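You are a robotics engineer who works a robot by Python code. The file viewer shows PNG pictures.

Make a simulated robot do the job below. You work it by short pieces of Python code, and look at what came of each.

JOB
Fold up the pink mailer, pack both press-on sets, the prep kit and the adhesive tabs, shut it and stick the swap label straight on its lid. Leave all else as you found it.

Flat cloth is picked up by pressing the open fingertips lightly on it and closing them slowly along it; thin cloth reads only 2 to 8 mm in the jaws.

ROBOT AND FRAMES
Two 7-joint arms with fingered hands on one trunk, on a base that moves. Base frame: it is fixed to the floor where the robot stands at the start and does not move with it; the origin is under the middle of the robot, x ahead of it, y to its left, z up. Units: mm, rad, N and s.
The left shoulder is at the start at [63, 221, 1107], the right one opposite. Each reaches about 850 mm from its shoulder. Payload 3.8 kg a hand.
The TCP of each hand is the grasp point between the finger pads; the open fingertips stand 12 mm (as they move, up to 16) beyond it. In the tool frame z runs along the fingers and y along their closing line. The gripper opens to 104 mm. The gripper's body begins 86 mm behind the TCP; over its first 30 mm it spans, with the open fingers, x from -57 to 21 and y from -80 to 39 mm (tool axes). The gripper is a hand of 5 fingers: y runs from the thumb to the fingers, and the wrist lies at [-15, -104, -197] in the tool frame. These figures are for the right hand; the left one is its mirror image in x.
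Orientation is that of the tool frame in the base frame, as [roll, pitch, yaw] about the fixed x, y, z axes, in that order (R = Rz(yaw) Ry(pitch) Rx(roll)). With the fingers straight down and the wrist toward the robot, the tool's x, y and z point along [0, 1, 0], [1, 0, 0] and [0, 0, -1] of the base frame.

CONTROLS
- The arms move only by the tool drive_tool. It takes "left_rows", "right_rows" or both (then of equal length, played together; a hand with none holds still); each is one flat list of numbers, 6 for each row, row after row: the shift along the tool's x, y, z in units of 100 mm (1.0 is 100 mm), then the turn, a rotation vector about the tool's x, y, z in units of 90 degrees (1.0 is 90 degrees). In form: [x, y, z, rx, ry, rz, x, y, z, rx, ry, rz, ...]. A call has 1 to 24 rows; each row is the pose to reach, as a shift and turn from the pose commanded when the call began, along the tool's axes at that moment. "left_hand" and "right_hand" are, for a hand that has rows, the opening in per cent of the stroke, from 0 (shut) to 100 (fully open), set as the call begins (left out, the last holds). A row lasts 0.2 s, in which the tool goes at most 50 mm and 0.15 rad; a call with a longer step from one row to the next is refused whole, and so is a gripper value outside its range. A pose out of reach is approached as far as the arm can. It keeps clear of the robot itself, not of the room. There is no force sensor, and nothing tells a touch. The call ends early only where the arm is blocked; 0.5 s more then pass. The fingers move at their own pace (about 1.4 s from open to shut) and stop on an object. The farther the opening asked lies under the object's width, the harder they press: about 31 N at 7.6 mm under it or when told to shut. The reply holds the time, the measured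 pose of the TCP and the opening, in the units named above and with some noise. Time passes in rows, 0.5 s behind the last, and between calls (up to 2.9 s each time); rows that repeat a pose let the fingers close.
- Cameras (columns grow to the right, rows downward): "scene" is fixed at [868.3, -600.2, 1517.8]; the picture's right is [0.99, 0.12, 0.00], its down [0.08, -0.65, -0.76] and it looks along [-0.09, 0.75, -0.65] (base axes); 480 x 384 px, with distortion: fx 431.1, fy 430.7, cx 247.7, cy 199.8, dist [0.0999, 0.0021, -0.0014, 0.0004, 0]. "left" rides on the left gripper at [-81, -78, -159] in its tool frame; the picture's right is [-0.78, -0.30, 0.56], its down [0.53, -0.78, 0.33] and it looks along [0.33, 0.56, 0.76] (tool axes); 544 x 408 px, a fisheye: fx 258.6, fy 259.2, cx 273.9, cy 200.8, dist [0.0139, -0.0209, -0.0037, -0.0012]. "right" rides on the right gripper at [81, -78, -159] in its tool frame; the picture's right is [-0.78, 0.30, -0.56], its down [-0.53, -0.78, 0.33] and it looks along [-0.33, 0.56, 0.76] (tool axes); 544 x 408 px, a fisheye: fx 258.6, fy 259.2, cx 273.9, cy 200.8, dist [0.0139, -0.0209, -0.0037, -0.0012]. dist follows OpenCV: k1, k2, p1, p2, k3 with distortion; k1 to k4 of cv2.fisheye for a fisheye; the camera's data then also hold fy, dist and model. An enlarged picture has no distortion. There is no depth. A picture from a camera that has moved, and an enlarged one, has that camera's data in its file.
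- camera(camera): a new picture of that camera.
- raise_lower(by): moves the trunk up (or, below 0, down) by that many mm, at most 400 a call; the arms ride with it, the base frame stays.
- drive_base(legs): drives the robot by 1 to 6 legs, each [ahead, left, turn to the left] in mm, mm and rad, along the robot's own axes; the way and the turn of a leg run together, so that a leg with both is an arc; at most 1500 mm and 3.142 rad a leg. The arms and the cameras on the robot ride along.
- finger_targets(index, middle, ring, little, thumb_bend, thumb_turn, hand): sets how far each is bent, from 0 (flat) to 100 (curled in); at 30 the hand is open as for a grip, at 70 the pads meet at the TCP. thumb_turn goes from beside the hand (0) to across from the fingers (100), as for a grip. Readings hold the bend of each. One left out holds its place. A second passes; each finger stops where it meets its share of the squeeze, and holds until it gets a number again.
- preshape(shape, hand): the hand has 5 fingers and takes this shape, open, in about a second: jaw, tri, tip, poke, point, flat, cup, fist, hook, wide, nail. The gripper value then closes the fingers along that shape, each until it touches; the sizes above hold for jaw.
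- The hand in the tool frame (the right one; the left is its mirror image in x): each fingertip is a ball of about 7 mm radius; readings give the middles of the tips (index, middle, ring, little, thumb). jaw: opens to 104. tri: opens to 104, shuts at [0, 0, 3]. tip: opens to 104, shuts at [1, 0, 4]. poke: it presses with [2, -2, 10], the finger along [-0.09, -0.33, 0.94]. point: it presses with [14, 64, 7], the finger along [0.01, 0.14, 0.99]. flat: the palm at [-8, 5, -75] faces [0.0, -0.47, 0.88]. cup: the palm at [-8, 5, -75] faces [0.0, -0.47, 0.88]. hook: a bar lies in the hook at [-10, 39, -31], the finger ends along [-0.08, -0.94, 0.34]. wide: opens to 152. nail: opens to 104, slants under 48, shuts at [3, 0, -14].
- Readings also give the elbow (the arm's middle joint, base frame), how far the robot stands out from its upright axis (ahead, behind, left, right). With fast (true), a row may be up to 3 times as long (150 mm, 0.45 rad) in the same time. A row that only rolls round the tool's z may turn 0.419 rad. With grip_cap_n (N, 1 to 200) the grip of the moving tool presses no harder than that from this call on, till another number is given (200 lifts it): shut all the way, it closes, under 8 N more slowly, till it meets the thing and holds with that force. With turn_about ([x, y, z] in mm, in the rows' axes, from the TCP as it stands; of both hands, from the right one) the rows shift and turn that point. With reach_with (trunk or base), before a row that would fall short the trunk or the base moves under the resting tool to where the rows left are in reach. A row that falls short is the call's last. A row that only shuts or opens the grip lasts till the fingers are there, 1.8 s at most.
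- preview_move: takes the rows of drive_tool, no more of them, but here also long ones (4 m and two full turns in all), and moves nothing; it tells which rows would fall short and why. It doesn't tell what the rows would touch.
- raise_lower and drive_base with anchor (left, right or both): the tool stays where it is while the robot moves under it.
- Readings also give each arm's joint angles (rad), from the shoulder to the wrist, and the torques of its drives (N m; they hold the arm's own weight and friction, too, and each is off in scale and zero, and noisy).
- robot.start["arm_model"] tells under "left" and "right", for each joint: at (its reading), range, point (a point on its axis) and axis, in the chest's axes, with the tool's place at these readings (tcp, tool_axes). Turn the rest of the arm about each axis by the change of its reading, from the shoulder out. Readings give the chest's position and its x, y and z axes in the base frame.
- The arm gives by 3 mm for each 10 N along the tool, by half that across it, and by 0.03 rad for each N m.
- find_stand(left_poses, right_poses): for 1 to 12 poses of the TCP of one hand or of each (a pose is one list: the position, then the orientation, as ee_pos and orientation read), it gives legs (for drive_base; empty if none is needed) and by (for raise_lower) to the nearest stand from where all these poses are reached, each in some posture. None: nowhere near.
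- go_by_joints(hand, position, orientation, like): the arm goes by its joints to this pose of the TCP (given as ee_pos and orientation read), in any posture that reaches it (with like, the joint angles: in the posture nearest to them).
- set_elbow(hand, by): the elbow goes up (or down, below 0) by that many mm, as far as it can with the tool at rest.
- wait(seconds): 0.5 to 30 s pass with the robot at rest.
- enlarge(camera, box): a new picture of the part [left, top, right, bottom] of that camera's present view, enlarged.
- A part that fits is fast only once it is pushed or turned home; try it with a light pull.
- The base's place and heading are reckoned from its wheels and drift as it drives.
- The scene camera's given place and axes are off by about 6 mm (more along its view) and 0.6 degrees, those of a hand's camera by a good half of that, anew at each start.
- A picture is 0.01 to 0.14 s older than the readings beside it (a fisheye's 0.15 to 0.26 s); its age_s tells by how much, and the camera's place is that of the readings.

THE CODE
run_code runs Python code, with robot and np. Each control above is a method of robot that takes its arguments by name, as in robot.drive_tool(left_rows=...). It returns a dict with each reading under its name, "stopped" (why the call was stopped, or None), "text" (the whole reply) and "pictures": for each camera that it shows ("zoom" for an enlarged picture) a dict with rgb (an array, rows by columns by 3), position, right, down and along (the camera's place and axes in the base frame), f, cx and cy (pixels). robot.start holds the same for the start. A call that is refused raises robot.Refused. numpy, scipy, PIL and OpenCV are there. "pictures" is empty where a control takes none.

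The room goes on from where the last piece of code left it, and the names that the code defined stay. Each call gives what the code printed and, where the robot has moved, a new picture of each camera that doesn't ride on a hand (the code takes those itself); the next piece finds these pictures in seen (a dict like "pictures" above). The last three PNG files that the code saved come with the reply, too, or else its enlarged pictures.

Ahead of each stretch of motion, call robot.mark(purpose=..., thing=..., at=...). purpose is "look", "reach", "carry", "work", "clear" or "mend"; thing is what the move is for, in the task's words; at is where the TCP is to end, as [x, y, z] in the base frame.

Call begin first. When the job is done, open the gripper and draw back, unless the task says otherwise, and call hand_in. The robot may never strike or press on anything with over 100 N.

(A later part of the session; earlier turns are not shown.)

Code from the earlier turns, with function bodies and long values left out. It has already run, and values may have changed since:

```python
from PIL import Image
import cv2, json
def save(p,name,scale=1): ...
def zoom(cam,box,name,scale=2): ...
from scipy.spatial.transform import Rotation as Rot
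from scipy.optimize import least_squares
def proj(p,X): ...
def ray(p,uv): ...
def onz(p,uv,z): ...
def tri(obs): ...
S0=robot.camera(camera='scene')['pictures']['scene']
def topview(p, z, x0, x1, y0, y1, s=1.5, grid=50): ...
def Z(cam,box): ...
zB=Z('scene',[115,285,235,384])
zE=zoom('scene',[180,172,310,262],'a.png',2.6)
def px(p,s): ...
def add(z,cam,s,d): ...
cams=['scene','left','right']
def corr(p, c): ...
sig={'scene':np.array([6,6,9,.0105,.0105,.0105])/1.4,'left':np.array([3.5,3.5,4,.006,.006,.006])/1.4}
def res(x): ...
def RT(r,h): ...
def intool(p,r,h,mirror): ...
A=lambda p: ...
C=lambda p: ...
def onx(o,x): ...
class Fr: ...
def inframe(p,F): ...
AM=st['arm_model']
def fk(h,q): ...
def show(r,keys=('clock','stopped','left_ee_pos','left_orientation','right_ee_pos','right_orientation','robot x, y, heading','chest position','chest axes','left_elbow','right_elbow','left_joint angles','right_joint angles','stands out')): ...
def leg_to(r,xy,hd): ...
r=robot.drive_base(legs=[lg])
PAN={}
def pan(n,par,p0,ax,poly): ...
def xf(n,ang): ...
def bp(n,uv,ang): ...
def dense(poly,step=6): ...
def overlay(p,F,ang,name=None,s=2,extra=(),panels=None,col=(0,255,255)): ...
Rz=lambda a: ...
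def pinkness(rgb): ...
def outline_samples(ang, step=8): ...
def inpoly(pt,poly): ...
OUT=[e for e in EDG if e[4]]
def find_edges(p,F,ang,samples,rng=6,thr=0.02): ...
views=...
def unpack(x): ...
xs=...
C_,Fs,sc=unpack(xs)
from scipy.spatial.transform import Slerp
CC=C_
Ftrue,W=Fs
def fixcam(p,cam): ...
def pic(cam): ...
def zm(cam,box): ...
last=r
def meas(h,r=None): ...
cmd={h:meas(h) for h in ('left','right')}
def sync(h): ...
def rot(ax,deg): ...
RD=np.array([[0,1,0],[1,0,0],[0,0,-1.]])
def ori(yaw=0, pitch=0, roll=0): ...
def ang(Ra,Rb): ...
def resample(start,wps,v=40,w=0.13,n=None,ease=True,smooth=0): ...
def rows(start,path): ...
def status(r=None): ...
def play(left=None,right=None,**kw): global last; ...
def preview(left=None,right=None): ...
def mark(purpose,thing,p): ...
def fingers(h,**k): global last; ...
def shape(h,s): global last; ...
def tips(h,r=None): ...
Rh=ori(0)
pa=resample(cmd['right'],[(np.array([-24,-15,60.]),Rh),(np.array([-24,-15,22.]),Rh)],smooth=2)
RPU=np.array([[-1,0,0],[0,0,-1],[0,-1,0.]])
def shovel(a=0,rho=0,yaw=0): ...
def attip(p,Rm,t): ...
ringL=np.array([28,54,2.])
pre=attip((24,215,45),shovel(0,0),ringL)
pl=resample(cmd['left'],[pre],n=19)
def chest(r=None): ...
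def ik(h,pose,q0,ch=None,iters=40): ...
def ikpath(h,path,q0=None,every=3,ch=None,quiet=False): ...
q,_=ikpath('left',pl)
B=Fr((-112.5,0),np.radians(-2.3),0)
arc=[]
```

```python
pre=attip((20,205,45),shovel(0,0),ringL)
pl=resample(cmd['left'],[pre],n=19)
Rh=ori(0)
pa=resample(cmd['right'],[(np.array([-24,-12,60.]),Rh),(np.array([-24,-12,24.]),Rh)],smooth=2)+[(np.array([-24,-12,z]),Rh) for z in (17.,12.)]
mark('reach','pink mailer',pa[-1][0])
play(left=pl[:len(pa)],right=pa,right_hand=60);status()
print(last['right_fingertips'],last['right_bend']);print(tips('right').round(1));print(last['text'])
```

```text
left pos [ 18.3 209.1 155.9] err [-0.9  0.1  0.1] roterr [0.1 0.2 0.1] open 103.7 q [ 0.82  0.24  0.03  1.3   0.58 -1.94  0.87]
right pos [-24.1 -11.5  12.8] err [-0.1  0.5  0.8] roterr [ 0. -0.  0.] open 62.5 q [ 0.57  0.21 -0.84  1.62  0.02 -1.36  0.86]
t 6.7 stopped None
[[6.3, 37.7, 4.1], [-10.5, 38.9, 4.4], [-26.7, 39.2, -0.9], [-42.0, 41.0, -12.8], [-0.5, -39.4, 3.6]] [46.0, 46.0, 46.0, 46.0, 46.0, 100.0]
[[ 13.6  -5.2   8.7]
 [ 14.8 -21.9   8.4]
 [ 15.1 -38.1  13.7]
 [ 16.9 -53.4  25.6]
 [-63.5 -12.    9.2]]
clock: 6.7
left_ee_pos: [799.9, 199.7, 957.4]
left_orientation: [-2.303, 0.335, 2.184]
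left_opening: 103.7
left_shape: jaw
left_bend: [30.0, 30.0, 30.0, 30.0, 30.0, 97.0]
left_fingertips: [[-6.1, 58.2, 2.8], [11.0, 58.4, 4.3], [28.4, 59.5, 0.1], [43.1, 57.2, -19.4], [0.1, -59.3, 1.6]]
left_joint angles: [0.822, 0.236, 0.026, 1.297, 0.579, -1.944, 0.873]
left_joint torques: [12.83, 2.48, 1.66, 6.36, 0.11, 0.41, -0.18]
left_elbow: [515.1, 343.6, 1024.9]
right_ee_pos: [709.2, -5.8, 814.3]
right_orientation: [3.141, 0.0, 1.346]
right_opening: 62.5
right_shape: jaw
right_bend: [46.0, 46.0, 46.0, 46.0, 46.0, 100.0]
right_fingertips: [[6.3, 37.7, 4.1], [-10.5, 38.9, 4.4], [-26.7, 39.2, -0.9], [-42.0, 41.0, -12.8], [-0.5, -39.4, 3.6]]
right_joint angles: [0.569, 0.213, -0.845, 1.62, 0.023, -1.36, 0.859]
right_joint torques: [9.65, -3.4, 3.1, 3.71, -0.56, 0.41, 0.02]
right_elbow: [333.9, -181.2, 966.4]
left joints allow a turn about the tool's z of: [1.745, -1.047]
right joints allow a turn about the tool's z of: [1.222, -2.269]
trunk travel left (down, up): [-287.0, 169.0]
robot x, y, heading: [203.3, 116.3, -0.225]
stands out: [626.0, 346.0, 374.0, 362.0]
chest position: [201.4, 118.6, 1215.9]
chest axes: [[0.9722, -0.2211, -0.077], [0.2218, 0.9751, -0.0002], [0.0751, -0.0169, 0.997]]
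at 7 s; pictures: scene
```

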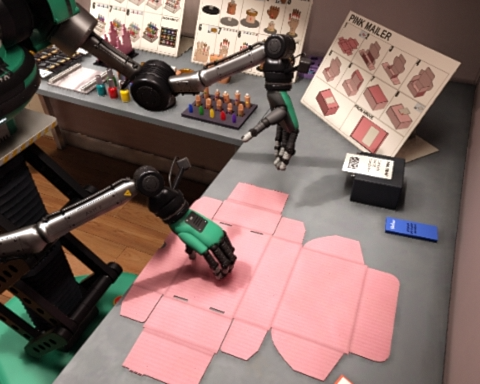

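```python
mark('work','pink mailer',[-24,-12,7.5])
play(left=pl[10:12],right=[(np.array([-24,-12,z]),Rh) for z in (9.5,7.5)]);status()
print(last['right_fingertips'],last['right_joint torques']);print(tips('right').round(1))
```

```text
left pos [ 26.2 208.5 143.7] err [0.2 0.  1.2] roterr [ 0.1 -0.2  0.1] open 103.7 q [ 0.86  0.23  0.08  1.14  0.64 -1.92  0.98]
right pos [-24.7 -12.2  12.9] err [-0.7 -0.2  5.4] roterr [ 0.1 -0.4  0.1] open 61.9 q [ 0.57  0.21 -0.84  1.61  0.02 -1.35  0.86]
t 8.5 stopped None
[[6.3, 37.7, 4.1], [-11.3, 38.2, 4.1], [-26.7, 39.2, -0.9], [-42.0, 41.0, -12.8], [0.2, -40.3, 3.2]] [5.66, -2.16, 1.32, 1.83, 0.17, 0.24, 0.04]
[[ 13.   -5.9   9.1]
 [ 13.6 -23.4   9.1]
 [ 14.6 -38.9  14.1]
 [ 16.3 -54.2  25.9]
 [-65.  -12.1   9.5]]
at 9 s; pictures: scene
```

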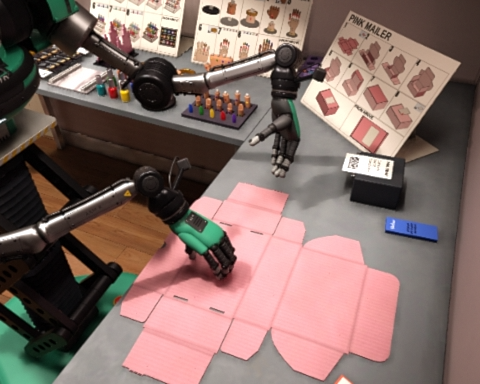

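```python
tgt=(B.w([-24,-12,8.5]),B.R@Rh)
mark('work','pink mailer',tgt[0])
play(left=pl[12:],right=resample(cmd['right'],[tgt],n=7));status()
print(tips('right').round(1))
s=pic('scene');overlay(s,B,{},'s.png',2.5);overlay(pic('right'),B,{},'r.png');overlay(pic('left'),B,{},'l.png')
```

```text
left pos [ 47.5 206.2 100.4] err [-0.5 -0.8  1.4] roterr [ 0.  -0.1 -0. ] open 103.7 q [ 0.95  0.23  0.28  0.63  0.81 -1.82  1.31]
right pos [-136.   -10.7   12.6] err [0.9 0.4 4.1] roterr [ 0.3 -1.   0.3] open 64.4 q [ 0.34  0.32 -0.94  1.99 -0.15 -1.51  1.01]
t 10.4 stopped None
[[ -95.    -5.8    8.9]
 [ -96.7  -22.7    9.4]
 [ -97.8  -38.7   14. ]
 [ -96.8  -54.2   25.8]
 [-176.3   -9.     8.8]]
at 11 s; pictures: scene, s.png, r.png, l.png
```

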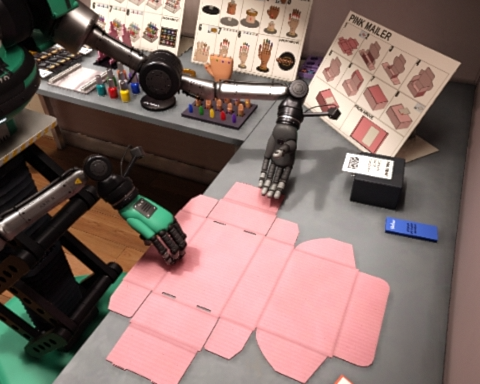

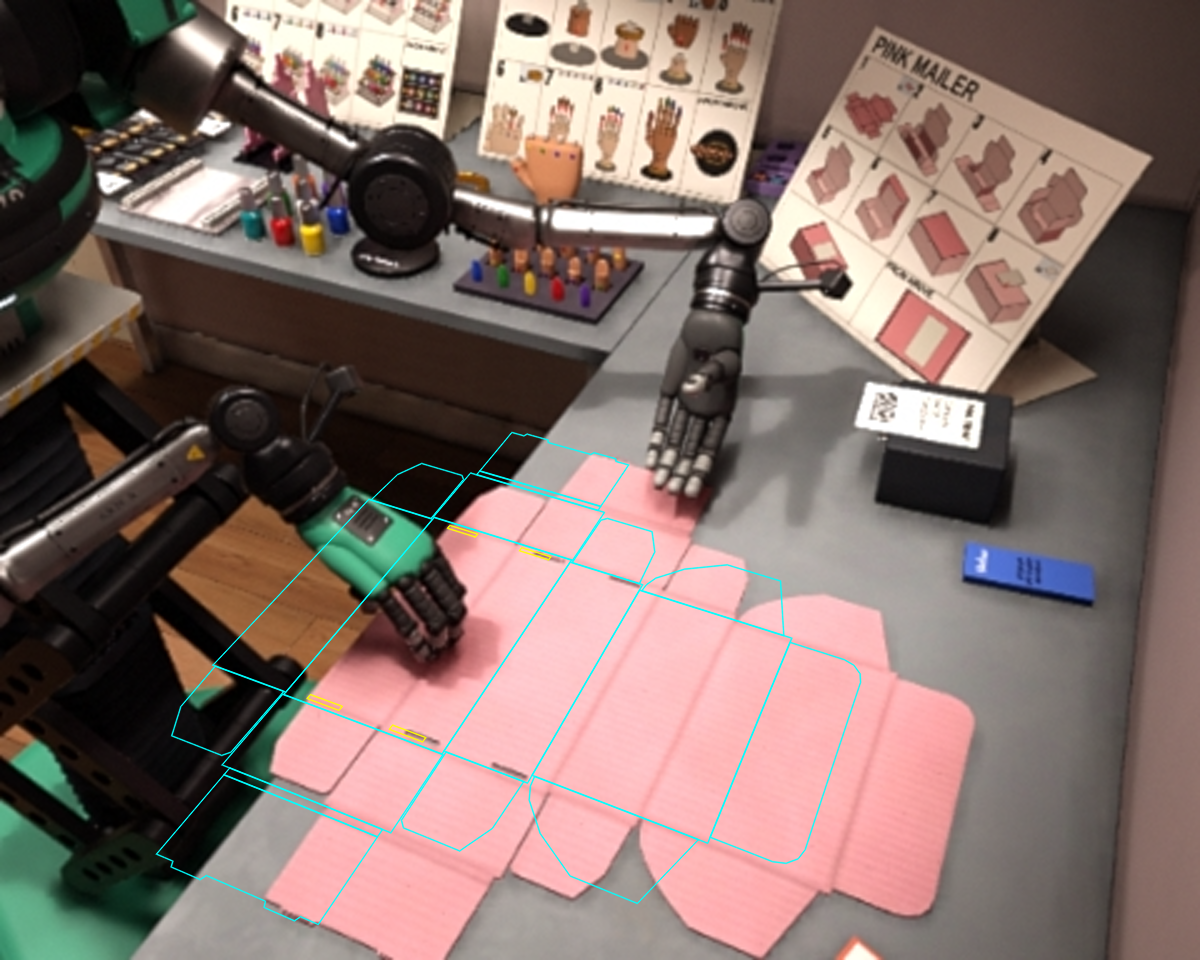

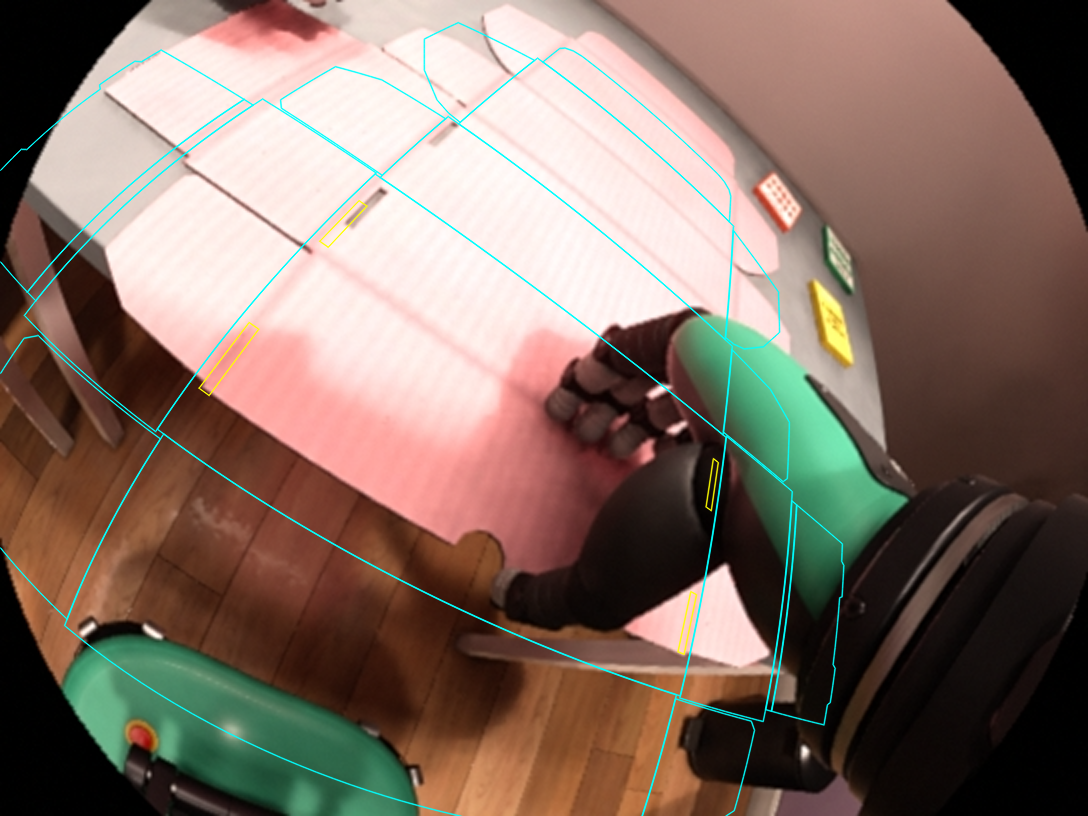

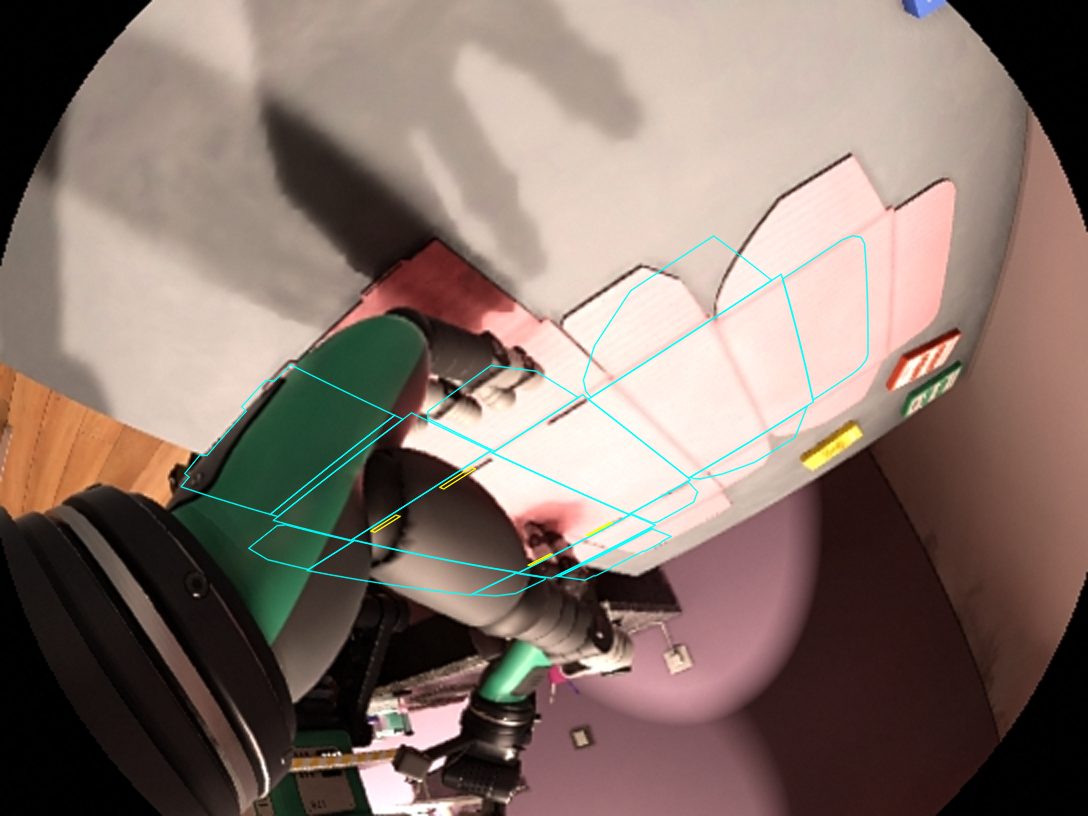

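```python
def fitflat(B,views,ang={},samples=None,rngs=(6,3,2)):
    x=np.r_[B.o[:2],B.a]
    for rng in rngs:
        E=[find_edges(p,Fr(x[:2],x[2],0),ang,samples or OUT,rng) for p in views]
        def rf(x):
            F=Fr(x[:2],x[2],0)
            return np.concatenate([((proj(p,F.w(np.array([bp(a[0],a[1],ang) for a in e])))-np.array([a[2] for a in e]))*np.array([a[3] for a in e])).sum(1) for p,e in zip(views,E)])
        so=least_squares(rf,x,loss='soft_l1',f_scale=.5,x_scale=[1,1,.003]);x=so.x
    print(x[:2].round(1),np.degrees(x[2]).round(2),len(so.fun),np.median(abs(so.fun)).round(2));return Fr(x[:2],x[2],0)
B=fitflat(Fr((-24,-2),0,0),[s])
sl_=pic('left');sr_=pic('right')
fitflat(B,[sl_]);fitflat(B,[sr_])
overlay(sl_,B,{},'l.png');overlay(sr_,B,{},'r.png')
z=zm('scene',[140,205,205,270]);save(z,'a.png',2)
```

```text
[-20.6  -3.1] -2.71 196 0.18
[-18.9  -7.1] -2.69 101 0.57
[-19.4  -6.6] -2.49 158 0.3
at 11 s; pictures: l.png, r.png, a.png
```

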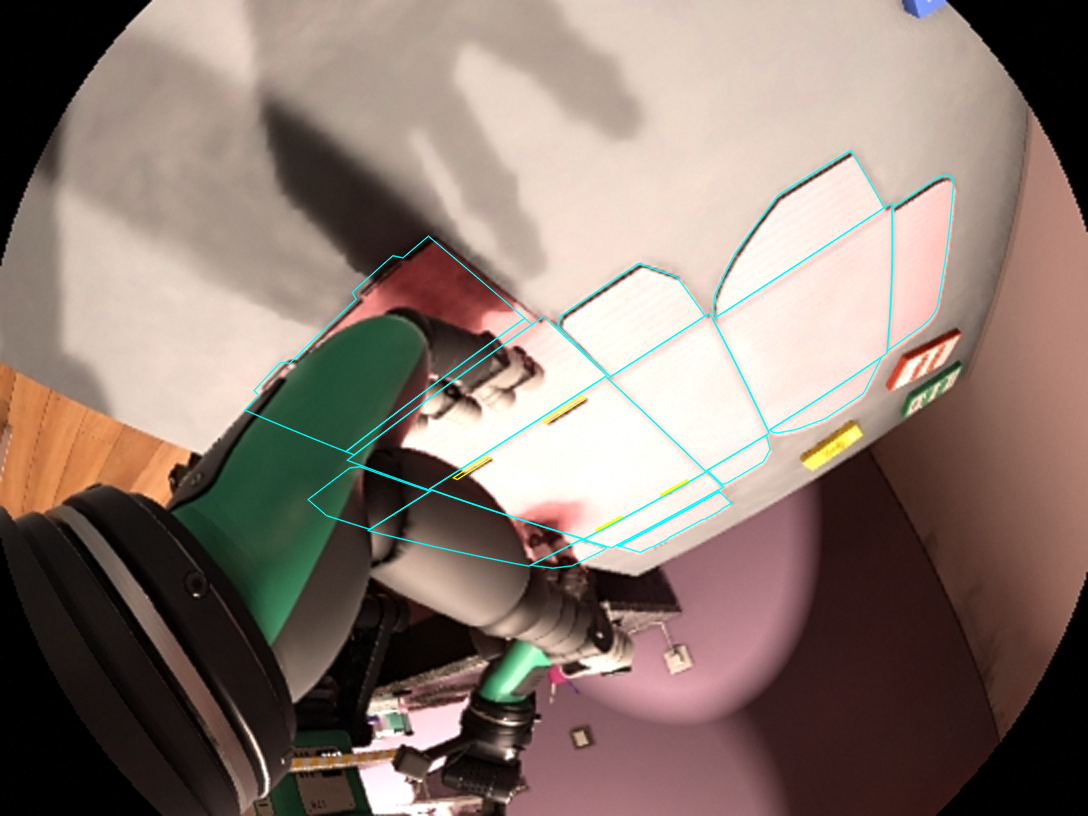

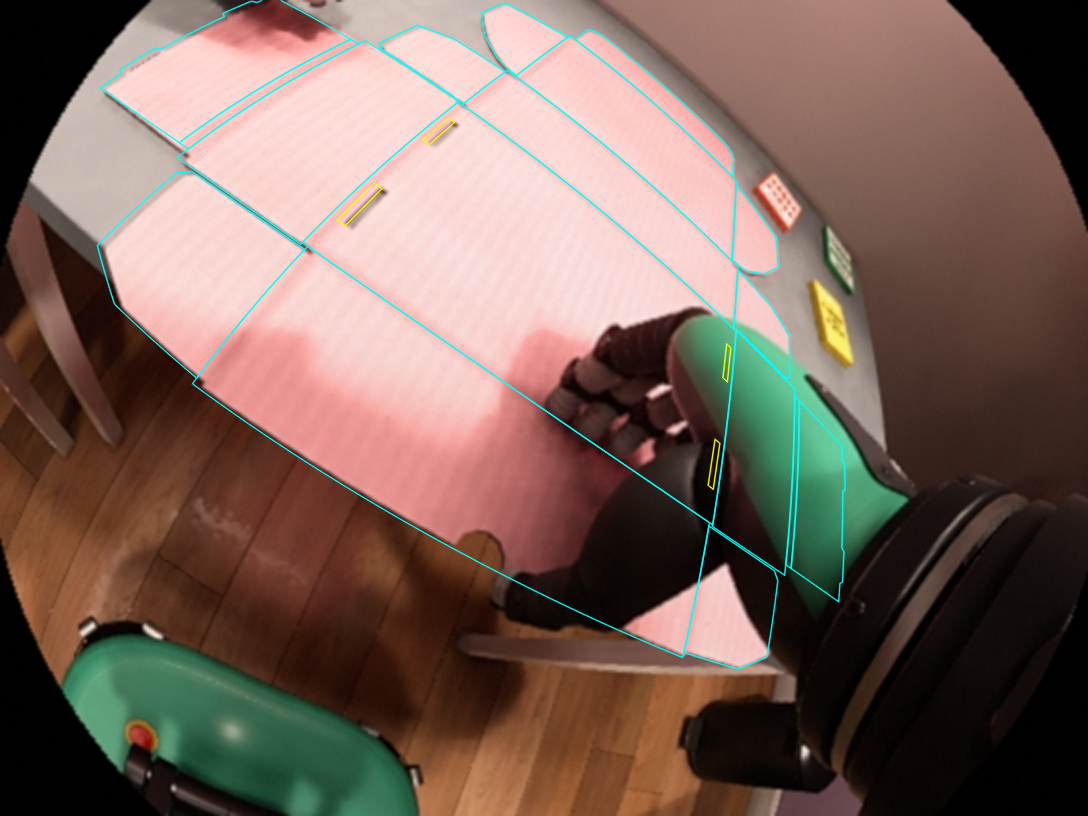

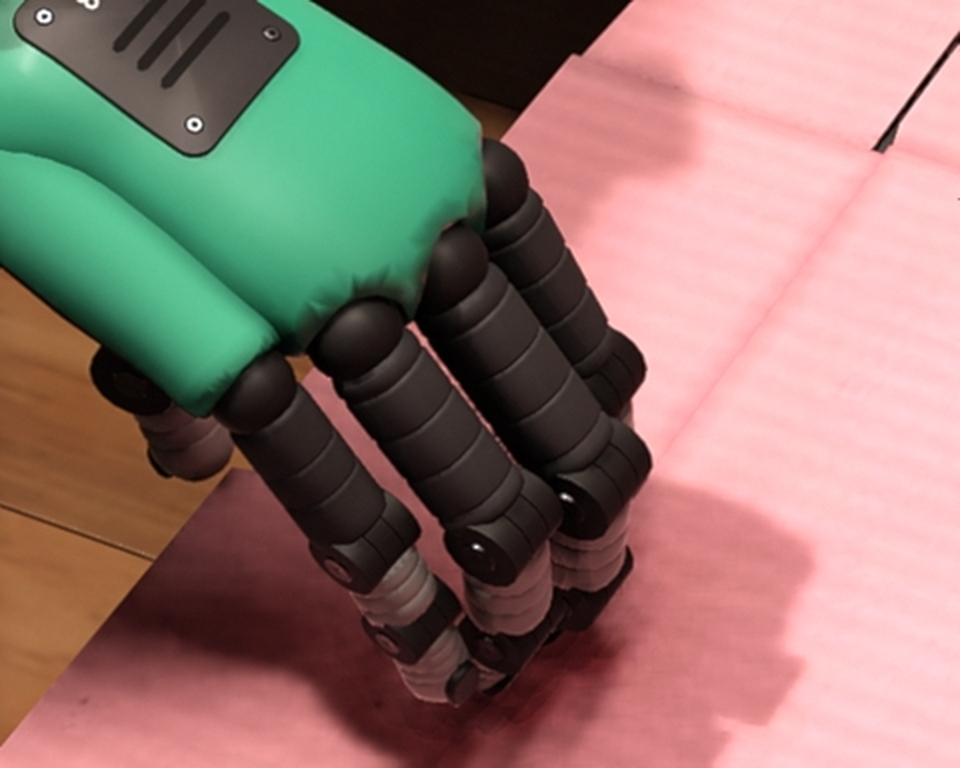

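```python
def fixcam(p,cam):
    q=inframe(corr(p,CC[cam]),Ftrue if cam=='scene' else W);q['raw']=p;q['cam']=cam;return q
raw2={c:robot.camera(camera=c)['pictures'][c] for c in cams}
xs2=np.r_[xs,-20,-5,np.radians(-2.6)]
views2=views+[(raw2['scene'],'scene',2),(raw2['left'],'left',3),(raw2['right'],'right',3)]
def unpack(x):
    F0,F1=Fr(x[19:21],x[21],x[18]),Fr(x[22:24],x[24],x[18])
    return {c:x[6*i:6*i+6] for i,c in enumerate(cams)},[F0,F1,Fr(F0.w([*x[26:28],0])[:2],F0.a+x[28],x[18]),Fr(F1.w([*x[26:28],0])[:2],F1.a+x[28],x[18])],x[25]
for it,rng in enumerate((5,3,2)):
    C_,Fs,sc=unpack(xs2);E=[find_edges(corr(p,C_[c]),Fs[k],{},OUT,rng*(1 if 'model' in p else 2)) for p,c,k in views2]
    def rf(x):
        C_,Fs,sc=unpack(x);r=[]
        for (p,c,k),e in zip(views2,E):
            Q=np.array([a[1] for a in e])*sc;uv=proj(corr(p,C_[c]),Fs[k].w(Q));r.append(((uv-np.array([a[2] for a in e]))*np.array([a[3] for a in e])).sum(1)/(1.0 if 'model' in p else 3.0))
        return np.concatenate(r+[C_[c]/sig[c] for c in cams]+[[(x[18]-802.3)/0.7]])
    so=least_squares(rf,xs2,loss='soft_l1',f_scale=1.0,x_scale=np.r_[np.tile([1,1,1,.002,.002,.002],3),1,1,1,.002,1,1,.002,.002,1,1,.002]);xs2=so.x
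    print([len(e) for e in E],np.median(abs(so.fun)))
C_,Fs,sc=unpack(xs2)
print({c:np.round(np.r_[v[:3],np.degrees(v[3:])],2) for c,v in C_.items()},xs2[18:].round(3),np.degrees(xs2[[21,24,28]]))
print(np.sqrt(np.diag(np.linalg.inv(so.jac.T@so.jac)))[18:].round(3))
```

```text
[217, 106, 197, 148, 217, 35, 56, 101, 34, 54, 200, 177, 164] 0.27001997103624314
[219, 103, 187, 148, 216, 32, 56, 100, 35, 55, 200, 175, 162] 0.24228377172694582
[211, 104, 187, 140, 199, 27, 53, 100, 33, 47, 194, 164, 147] 0.21682359520055206
{'scene': array([-0.69,  1.67,  2.46, -0.64, -0.17, -0.59]), 'left': array([-0.75, -1.51,  3.53,  0.1 ,  0.14, -0.22]), 'right': array([ 0.25, -0.67, -2.49, -0.24, -0.34,  0.22])} [ 8.02388e+02  7.34603e+02 -6.78200e+00 -2.34000e-01  7.36650e+02
 -1.08700e+00 -2.26000e-01  9.98000e-01 -2.02440e+01 -4.05700e+00
 -4.60000e-02] [-13.414551   -12.96047783  -2.66149801]
[0.625 0.667 0.715 0.002 0.572 0.909 0.002 0.001 0.209 0.332 0.001]
at 11 s; pictures: none, as the robot has not moved
```

```python
oldW=W;CC=C_;Ftrue,W=Fs[0],Fs[1]
cmd={h:(W.l(oldW.w(p)),W.R.T@oldW.R@Rm) for h,(p,Rm) in cmd.items()}
B=Fr(xs2[26:28],xs2[28],0)
mark('reach','pink mailer, front wall',B.w([-140,85,40]))
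fingers('left',thumb_turn=0,thumb_bend=15,little=24)
status()
save(pic('left'),'l.png',1.5);save(zm('scene',[240,105,340,205]),'a.png',2)
```

```text
[30.0, 30.0, 30.0, 23.0, 26.0, 58.0] [[-6.1, 58.2, 2.8], [11.0, 58.4, 4.3], [28.4, 59.5, 0.1], [45.2, 62.0, -22.0], [-60.1, -68.1, -17.9]] None
left pos [ 45.9 206.6  99.3] err [-0.4 -1.1  1.2] roterr [ 0.1 -0.1 -0. ] open 123.9 q [ 0.95  0.23  0.28  0.63  0.81 -1.82  1.31]
right pos [-137.7  -10.2   12. ] err [0.9 0.1 4.4] roterr [ 0.3 -1.   0.3] open 63.5 q [ 0.34  0.32 -0.93  1.99 -0.15 -1.51  1.01]
t 11.8 stopped None
at 12 s; pictures: scene, l.png, a.png
```

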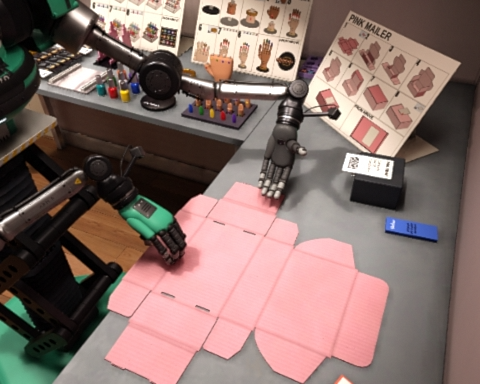

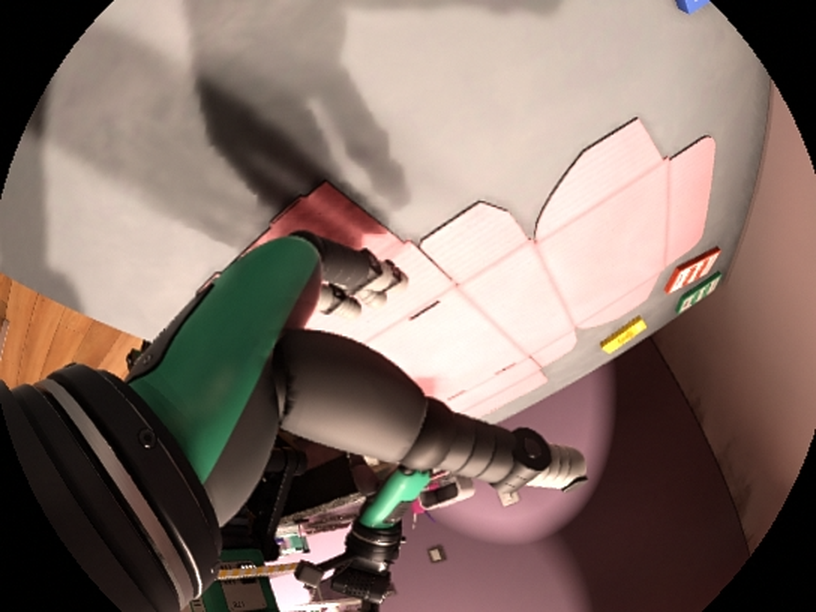

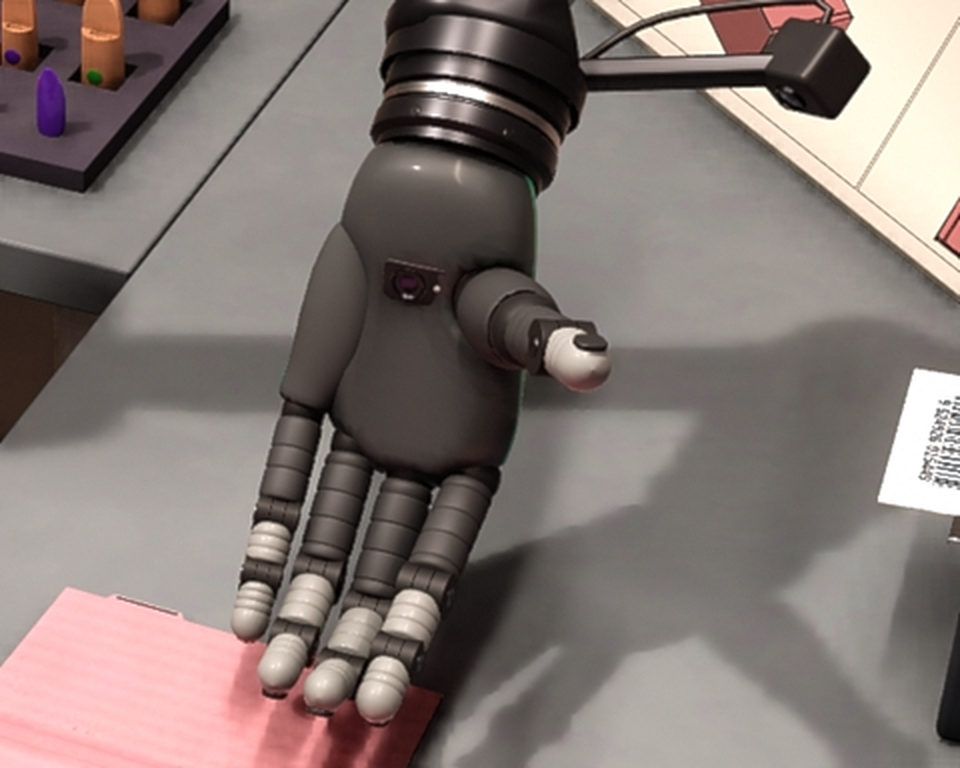

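```python
MCP=np.array([[10,29,-76],[-11,33,-77],[-30,27,-74],[-48,20,-77.]]);L1s=[42,49,44,37];L2s=[42,42,41,34]
def seg(a,b,ra,rb,n,nm): return [(*(a+(b-a)*t),ra+(rb-ra)*t,nm) for t in np.linspace(0,1,n)]
PARTS=['index','middle','ring','little','thumb','palm','wrist','cam']
def spheres(h,tp):
    tp=np.array(tp,float).copy()
    if h=='left': tp[:,0]*=-1
    o=[]
    for i in range(4):
        d=tp[i]-MCP[i];D=np.linalg.norm(d);e=d/D;n_=np.cross(e,[1,0,0.]);n_/=np.linalg.norm(n_)
        a_=(D*D+L1s[i]**2-L2s[i]**2)/(2*D);hh=np.sqrt(max(0,L1s[i]**2-a_**2))*.9;pip=MCP[i]+e*a_+n_*hh;dip=pip+(tp[i]-pip)*.6+n_*hh*.15
        o+=seg(MCP[i],pip,11,10,6,i)+seg(pip,dip,9,8.5,4,i)[1:]+seg(dip,tp[i],8,7.5,3,i)[1:]
    tb=np.array([3,-24,-92.]);o+=seg(tb,tb+(tp[4]-tb)*.3,16,18,3,4)+seg(tb+(tp[4]-tb)*.45,tp[4],14,8.5,8,4)
    for x_ in (6,-10,-26,-41): o+=seg(np.array([x_,18,-84.]),np.array([x_*.7-5,-45,-118.]),14,16,6,5)
    fa=np.array([0,.6,.8]);w0=np.array([-15,-104,-197.])
    for t,rr in ((70,36),(50,40),(25,42),(0,42),(-25,36),(-55,34)): o.append((*(w0+fa*t),rr,6))
    o+=[(88,-88,-170,22,7)]+seg(np.array([30,-85,-168.]),np.array([75,-88,-170.]),7,7,4,7)
    o=np.array(o,float)
    if h=='left': o[:,0]*=-1
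    return o
def place(S,pose): return S[:,:3]@pose[1].T+pose[0]
def pdist(X,n,angs):
    Rm,t=xf(n,angs);Q=(X-t)@Rm;poly=PAN[n]['poly'][:,:2];a=poly;b=np.roll(poly,-1,0);ab=b-a
    tt=np.clip(((Q[:,None,:2]-a)*ab).sum(2)/(ab*ab).sum(1),0,1);d2=np.linalg.norm(Q[:,None,:2]-(a+tt[...,None]*ab),axis=2).min(1)
    c=((a[:,1]>Q[:,None,1])!=(b[:,1]>Q[:,None,1]))&(Q[:,None,0]<ab[:,0]*(Q[:,None,1]-a[:,1])/(ab[:,1]+1e-12)+a[:,0]);ins=c.sum(1)%2==1
    return np.hypot(np.where(ins,0,d2),Q[:,2]+.9)-.9
def tabled(X):
    du_=np.maximum(0,(-145.5+0.04*X[:,1])-X[:,0]);dz=np.maximum(X[:,2]+1.8,0)+np.minimum(X[:,2]+27,0);return np.hypot(du_,dz)
def clear(h,pose,tp,F,angs,other=None,lim=12):
    S=spheres(h,tp);X=place(S,pose);o=[];Xl=F.l(X)
    for n in list(PAN)+['table']:
        d=(tabled(X) if n=='table' else pdist(Xl,n,angs))-S[:,3]
        for k in range(8):
            m=d[S[:,4]==k].min()
            if m<lim: o.append((round(m),n,PARTS[k]))
    if other is not None:
        S2=spheres(other[0],other[2]);X2=place(S2,other[1]);D=np.linalg.norm(X[:,None]-X2,axis=2)-S[:,3,None]-S2[:,3];i,j=np.unravel_index(D.argmin(),D.shape)
        if D.min()<45: o.append((round(D.min()),'OTHER '+PARTS[int(S2[j,4])],PARTS[int(S[i,4])]))
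    return ' '.join('%s/%s:%d'%(b,c,a) for a,b,c in sorted(o))
def drawhand(im,p,h,pose,tp,s,col=(255,255,0)):
    S=spheres(h,tp);X=place(S,pose);uv=(proj(p,X)+.5)*s-.5;rr=S[:,3]/np.linalg.norm(X-p['position'],axis=1)*p['f']*s
    for q,r_ in zip(uv,rr): cv2.circle(im,(int(q[0]),int(q[1])),int(r_),col,1,cv2.LINE_AA)
    return im
s=pic('scene');im=overlay(s,B,{},None,3)
for h in ('left','right'): drawhand(im,s,h,meas(h),last[h+'_fingertips'],3)
Image.fromarray(im[150:900,150:1150]).save('s.png')
tpL=np.array(last['left_fingertips']);tpL[4]=[-85,-40,-50];tpR=np.array(last['right_fingertips'])
hold=(B.w([22,-35,7.5]),B.R@ori(0))
midL=np.array([11,58.4,4.3])
def wallpt(th,rad,off=9.5,sgn=-1):
    t=np.radians(th);return np.array([sgn*(74.5+rad*np.cos(t)+off*np.sin(t)),0,rad*np.sin(t)-off*np.cos(t)])
Rf=B.R@shovel(0,0,70)
fw=[]
for th,rad in ((-6,60),(0,60),(15,58),(30,56),(50,56),(70,56),(90,56),(105,56),(116,56)):
    ps=attip(B.w(wallpt(th,rad)+[0,80,0]),Rf,midL);fw.append(ps);print(th,clear('left',ps,tpL,B,{'F':max(th,0)},('right',hold,tpR)),'|',clear('right',hold,tpR,B,{'F':max(th,0)}))
way=[attip(B.w([-110,170,45]),B.R@shovel(0,0,40),midL),attip(B.w([-175,95,25]),Rf,midL),attip(B.w([-172,82,-14]),Rf,midL),fw[0]]
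pl=resample(cmd['left'],way,smooth=1)
for ps in pl: print(clear('left',ps,tpL,B,{},('right',hold,tpR)))
q,_=ikpath('left',pl+fw);preview(left=pl+fw)
```

```text
-6 table/index:-5 F/index:-3 table/middle:0 eFL/index:3 F/middle:6 F/ring:7 table/ring:10 | base/index:-5 base/middle:-5 base/thumb:-3 table/index:-3 table/middle:-3 table/thumb:-1 base/ring:1 table/ring:3 B/index:6 B/middle:6 B/ring:8
0 F/index:-7 table/index:-3 F/middle:0 F/ring:1 table/middle:1 eFL/index:3 table/ring:11 | base/index:-5 base/middle:-5 base/thumb:-3 table/index:-3 table/middle:-3 table/thumb:-1 base/ring:1 table/ring:3 B/index:6 B/middle:6 B/ring:8
15 F/index:-4 F/middle:0 table/index:1 eFL/index:3 table/middle:3 F/ring:4 table/ring:11 | base/index:-5 base/middle:-5 base/thumb:-3 table/index:-3 table/middle:-3 table/thumb:-1 base/ring:1 table/ring:3 B/index:6 B/middle:6 B/ring:8
30 F/index:-2 F/middle:0 eFL/index:5 F/ring:6 | base/index:-5 base/middle:-5 base/thumb:-3 table/index:-3 table/middle:-3 table/thumb:-1 base/ring:1 table/ring:3 B/index:6 B/middle:6 B/ring:8
50 F/index:-3 F/middle:0 F/ring:8 eFL/index:9 | base/index:-5 base/middle:-5 base/thumb:-3 table/index:-3 table/middle:-3 table/thumb:-1 base/ring:1 table/ring:3 B/index:6 B/middle:6 B/ring:8
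70 F/index:-4 F/middle:0 F/ring:10 eFL/index:10 | base/index:-5 base/middle:-5 base/thumb:-3 table/index:-3 table/middle:-3 table/thumb:-1 base/ring:1 table/ring:3 B/index:6 B/middle:6 B/ring:8
90 F/index:-4 F/middle:0 F/ring:10 eFL/index:11 | base/index:-5 base/middle:-5 base/thumb:-3 table/index:-3 table/middle:-3 table/thumb:-1 base/ring:1 table/ring:3 B/index:6 B/middle:6 B/ring:8
105 F/index:-4 F/middle:0 F/ring:9 eFL/index:11 | base/index:-5 base/middle:-5 base/thumb:-3 table/index:-3 table/middle:-3 table/thumb:-1 base/ring:1 table/ring:3 B/index:6 B/middle:6 B/ring:8
116 F/index:-4 F/middle:0 F/ring:9 eFL/index:11 | base/index:-5 base/middle:-5 base/thumb:-3 table/index:-3 table/middle:-3 table/thumb:-1 base/ring:1 table/ring:3 B/index:6 B/middle:6 B/ring:8










F/index:8
F/index:1 F/middle:3 eFL/index:10 F/ring:11
table/index:-5 F/index:-3 table/middle:0 eFL/index:3 F/middle:6 F/ring:7 table/ring:10
0 [ 0.74  0.26  0.2   0.95  1.   -1.81  1.48] err 0.0 0.0 elbow [-314.  297.  207.] wrist [ -1. 400. 203.]
3 [ 0.1   0.4   0.15  1.78  1.26 -1.46  2.01] err 0.0 0.0 elbow [-475.  335.  144.] wrist [-153.  364.  206.]
6 [-0.36  0.18  0.2   2.27  0.94 -1.21  2.29] err 0.0 0.0 elbow [-606.  276.  139.] wrist [-283.  294.  203.]
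9 [-0.72 -0.15 -0.08  2.45  0.37 -0.86  2.45] err 0.0 0.0 elbow [-695.  170.  188.] wrist [-366.  187.  185.]
12 [-0.6  -0.2  -0.14  2.26  0.25 -0.77  2.52] err 0.0 0.0 elbow [-666.  155.  170.] wrist [-337.  156.  147.]
15 [-0.6  -0.21 -0.15  2.32  0.21 -0.83  2.55] err 0.0 0.0 elbow [-666.  153.  171.] wrist [-337.  156.  169.]
18 [-0.46 -0.23 -0.17  2.37  0.13 -1.01  2.63] err 0.0 0.0 elbow [-630.  146.  152.] wrist [-307.  155.  212.]
21 [-0.28 -0.24 -0.14  2.26  0.12 -1.07  2.66] err 0.0 0.0 elbow [-581.  144.  135.] wrist [-262.  153.  217.]
every row is in reach
left fingertips at the last pose, as now bent (base frame): [[690.0, 107.0, 858.0], [681.0, 92.0, 857.0], [667.0, 81.0, 856.0], [640.0, 80.0, 854.0], [704.0, 163.0, 984.0]]
at 12 s; pictures: scene, s.png
```

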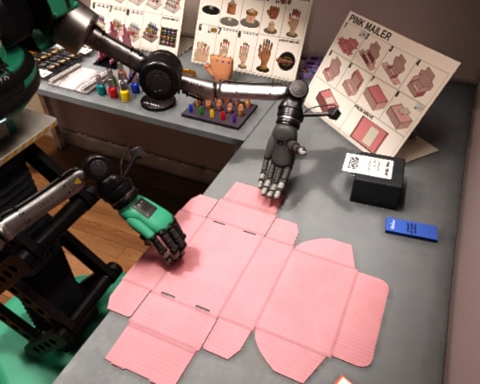

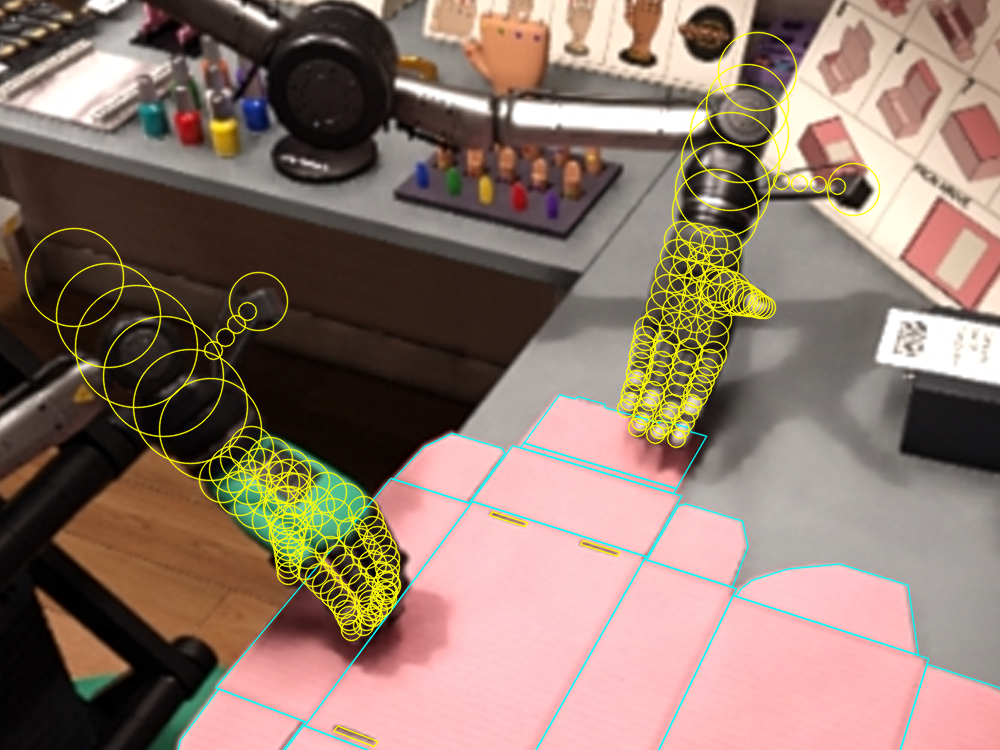

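```python
_sp=spheres
def spheres(h,tp):
    o=_sp(h,tp);k=np.where(o[:,4]==6)[0];o[k[3],3]=36;o[k[2],3]=40;return np.delete(o,k[4:],0)
idxL=np.array([-6.1,58.2,2.8]);Rf=B.R@shovel(0,0,48)
def fwpose(th,rad): return attip(B.w(wallpt(th,rad)+[0,72,0]),Rf,idxL)
under=attip(B.w([-137,72,-19]),Rf,idxL)
way=[attip(B.w([-100,165,45]),B.R@shovel(0,0,28),idxL),attip(B.w([-168,100,22]),Rf,idxL),attip(B.w([-168,95,-19]),Rf,idxL),under]
pl=resample(cmd['left'],way,v=35,smooth=1)
pr=resample(cmd['right'],[(cmd['right'][0]+[4,0,16],cmd['right'][1]),(hold[0]+[-10,0,18],hold[1]),(hold[0]+[0,0,8],hold[1])],v=30,smooth=1)+[hold]
for ps in pl[-6:]: print(clear('left',ps,tpL,B,{},('right',hold,tpR)))
q,_=ikpath('left',pl+[fwpose(t,56) for t in (0,30,60,90,116)]);preview(left=pl,right=pr+[pr[-1]]*(len(pl)-len(pr)))
mark('reach','pink mailer, front wall',under[0])
play(left=pl,right=pr);status();print(last['left_fingertips'],last['left_bend']);print(B.l(tips('left')).round(1))
overlay(pic('left'),B,{},'l.png');overlay(pic('right'),B,{},'r.png')
```

```text
F/index:8
F/index:7
F/index:2 table/index:4 F/middle:10
0 [ 0.76  0.26  0.19  0.92  1.   -1.82  1.47] err 0.0 0.0 elbow [-311.  298.  210.] wrist [  2. 399. 203.]
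3 [ 0.17  0.46  0.07  1.7   1.34 -1.5   1.93] err 0.0 0.0 elbow [-457.  349.  154.] wrist [-132.  365.  206.]
6 [-0.32  0.38  0.13  2.2   1.13 -1.21  2.21] err 0.0 0.0 elbow [-587.  329.  150.] wrist [-263.  301.  199.]
9 [-0.58  0.06  0.    2.31  0.74 -1.    2.21] err 0.0 0.0 elbow [-666.  233.  162.] wrist [-336.  223.  159.]
12 [-0.46  0.01 -0.06  2.22  0.65 -1.02  2.26] err 0.0 0.0 elbow [-633.  217.  144.] wrist [-304.  200.  153.]
15 [-0.24 -0.04 -0.05  2.27  0.56 -1.26  2.4 ] err 0.0 0.0 elbow [-573.  203.  124.] wrist [-258.  197.  219.]
16 [-0.15 -0.05 -0.05  2.19  0.56 -1.26  2.4 ] err 0.0 0.0 elbow [-547.  201.  120.] wrist [-232.  196.  217.]
every row is in reach
left fingertips at the last pose, as now bent (base frame): [[603.0, 105.0, 784.0], [589.0, 95.0, 783.0], [573.0, 90.0, 782.0], [547.0, 99.0, 780.0], [637.0, 152.0, 910.0]]
right fingertips at the last pose, as now bent (base frame): [[765.0, -44.0, 806.0], [761.0, -62.0, 806.0], [758.0, -76.0, 810.0], [755.0, -91.0, 823.0], [690.0, -29.0, 807.0]]
left pos [-161.5   70.9   40.6] err [-1.4 -1.   1.4] roterr [ 0.2 -0.2 -0.1] open 152.2 q [-0.46  0.23 -0.15  2.21  0.66 -0.87  2.42]
right pos [ -0.2 -37.5  12.8] err [-0.3  2.5  5.3] roterr [ 0.1 -0.4  0.3] open 60.9 q [ 0.59  0.23 -0.79  1.56  0.04 -1.32  0.84]
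t 14.7 stopped None
[[-6.1, 58.2, 2.8], [11.0, 58.4, 4.3], [28.4, 59.5, 0.1], [45.2, 62.0, -22.0], [-107.7, -40.1, -86.2]] [30.0, 30.0, 30.0, 22.0, 15.0, 3.0]
[[-138.1   71.1  -17.6]
 [-148.5   57.4  -17.8]
 [-163.3   47.3  -19. ]
 [-190.9   49.7  -21.6]
 [-136.5  205.9   81.2]]
at 15 s; pictures: scene, l.png, r.png
```

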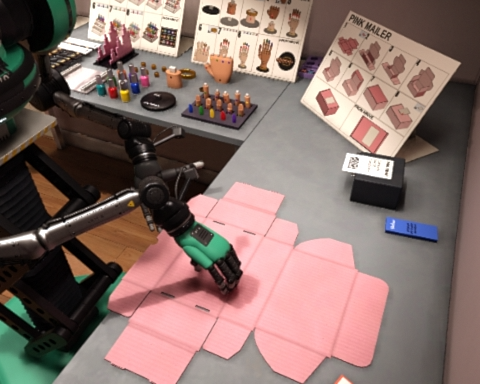

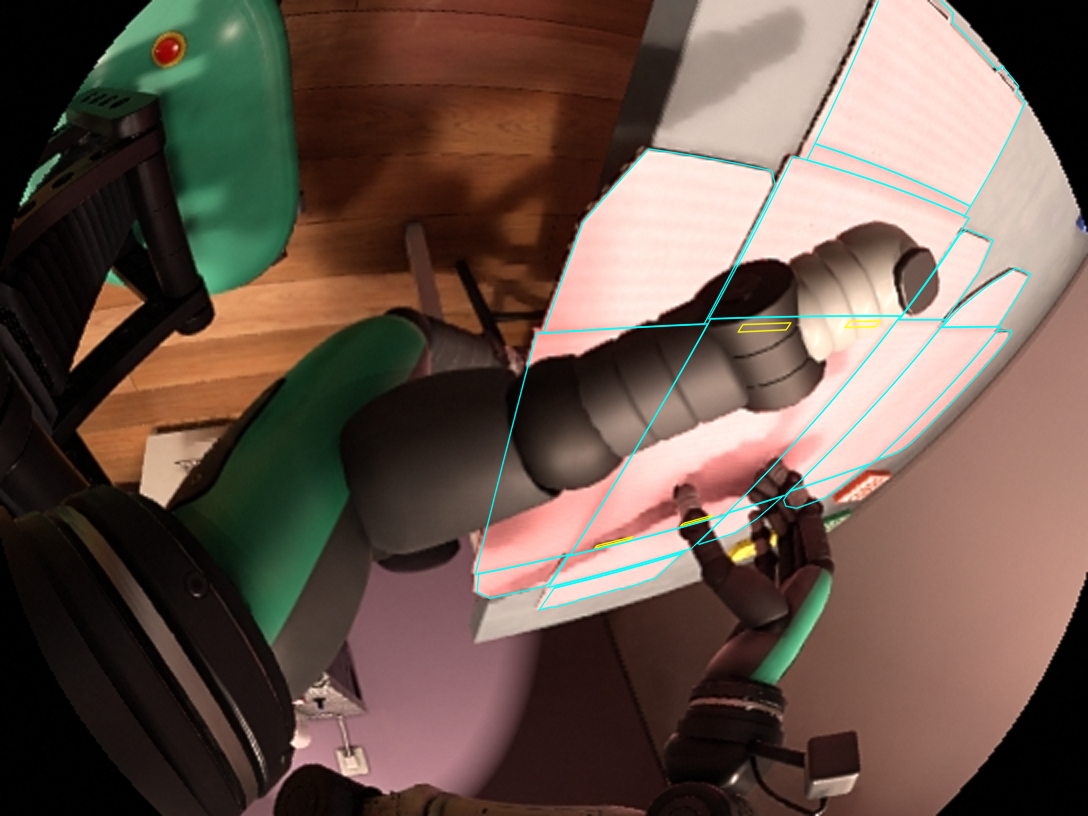

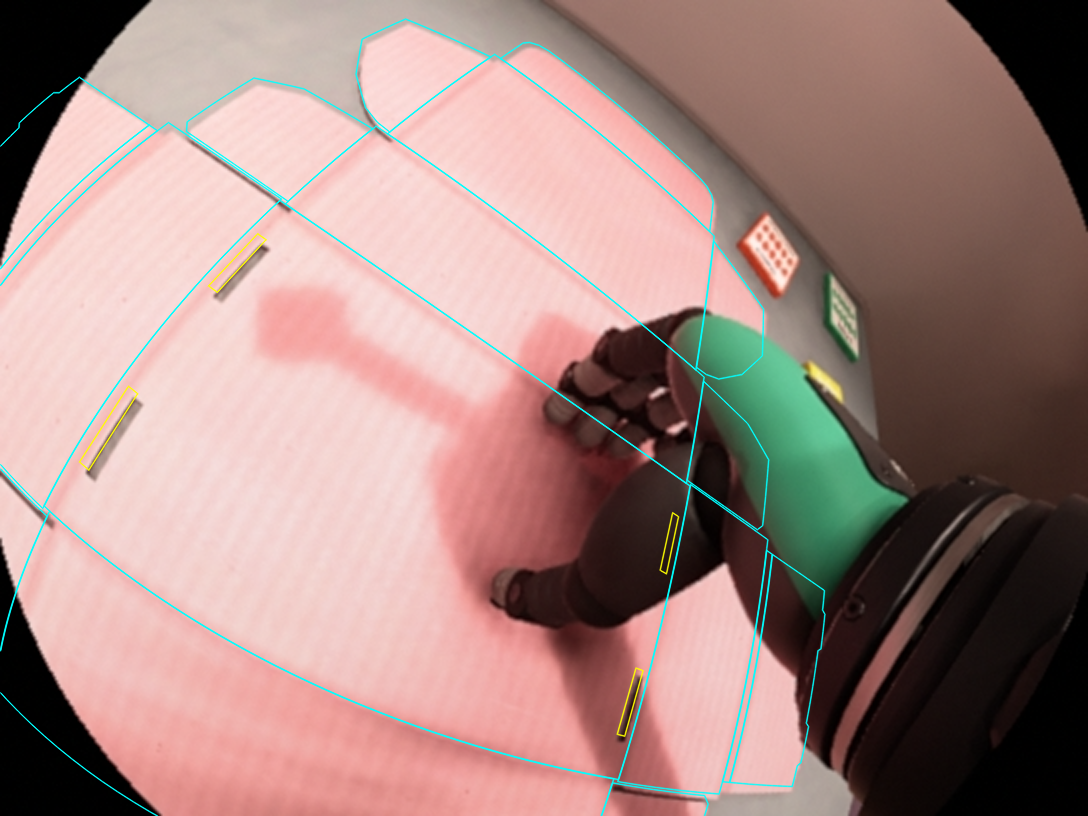

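```python
tpL=np.array(last['left_fingertips'])
ths=[(0,62),(12,60),(26,58),(42,56),(58,56),(74,56),(88,56),(100,56),(110,56),(116,56)]
pl=[fwpose(*a) for a in ths]
for a,ps in zip(ths,pl): print(a,clear('left',ps,tpL,B,{'F':a[0]},('right',hold,tpR),6))
mark('work','pink mailer, front wall',pl[-1][0])
play(left=pl);status()
sA=pic('scene');rA=pic('right')
overlay(rA,B,{'F':116},'r.png',panels=['base','F','eFL','eFR']);overlay(zm('scene',[100,190,260,340]),B,{'F':116},'s.png',panels=['base','F','eFL','eFR'])
```

```text
(0, 62) F/index:-7 F/middle:0 table/index:3
(12, 60) F/index:-4 F/middle:3 table/index:3
(26, 58) F/index:-1 F/middle:5
(42, 56) F/index:0
(58, 56) F/index:0
(74, 56) F/index:0
(88, 56) F/index:0
(100, 56) F/index:0
(110, 56) F/index:0
(116, 56) F/index:0
left pos [-82.   69.6 114.6] err [-0.4  1.3  1.9] roterr [ 0.3  0.  -0.1] open 153.8 q [-0.12  0.21 -0.16  2.19  0.63 -1.14  2.61]
right pos [ -1.5 -39.7  12.6] err [-1.6  0.4  5.1] roterr [ 0.3 -0.1  0.2] open 49.5 q [ 0.59  0.23 -0.79  1.56  0.05 -1.32  0.84]
t 17.2 stopped None
at 18 s; pictures: scene, r.png, s.png
```

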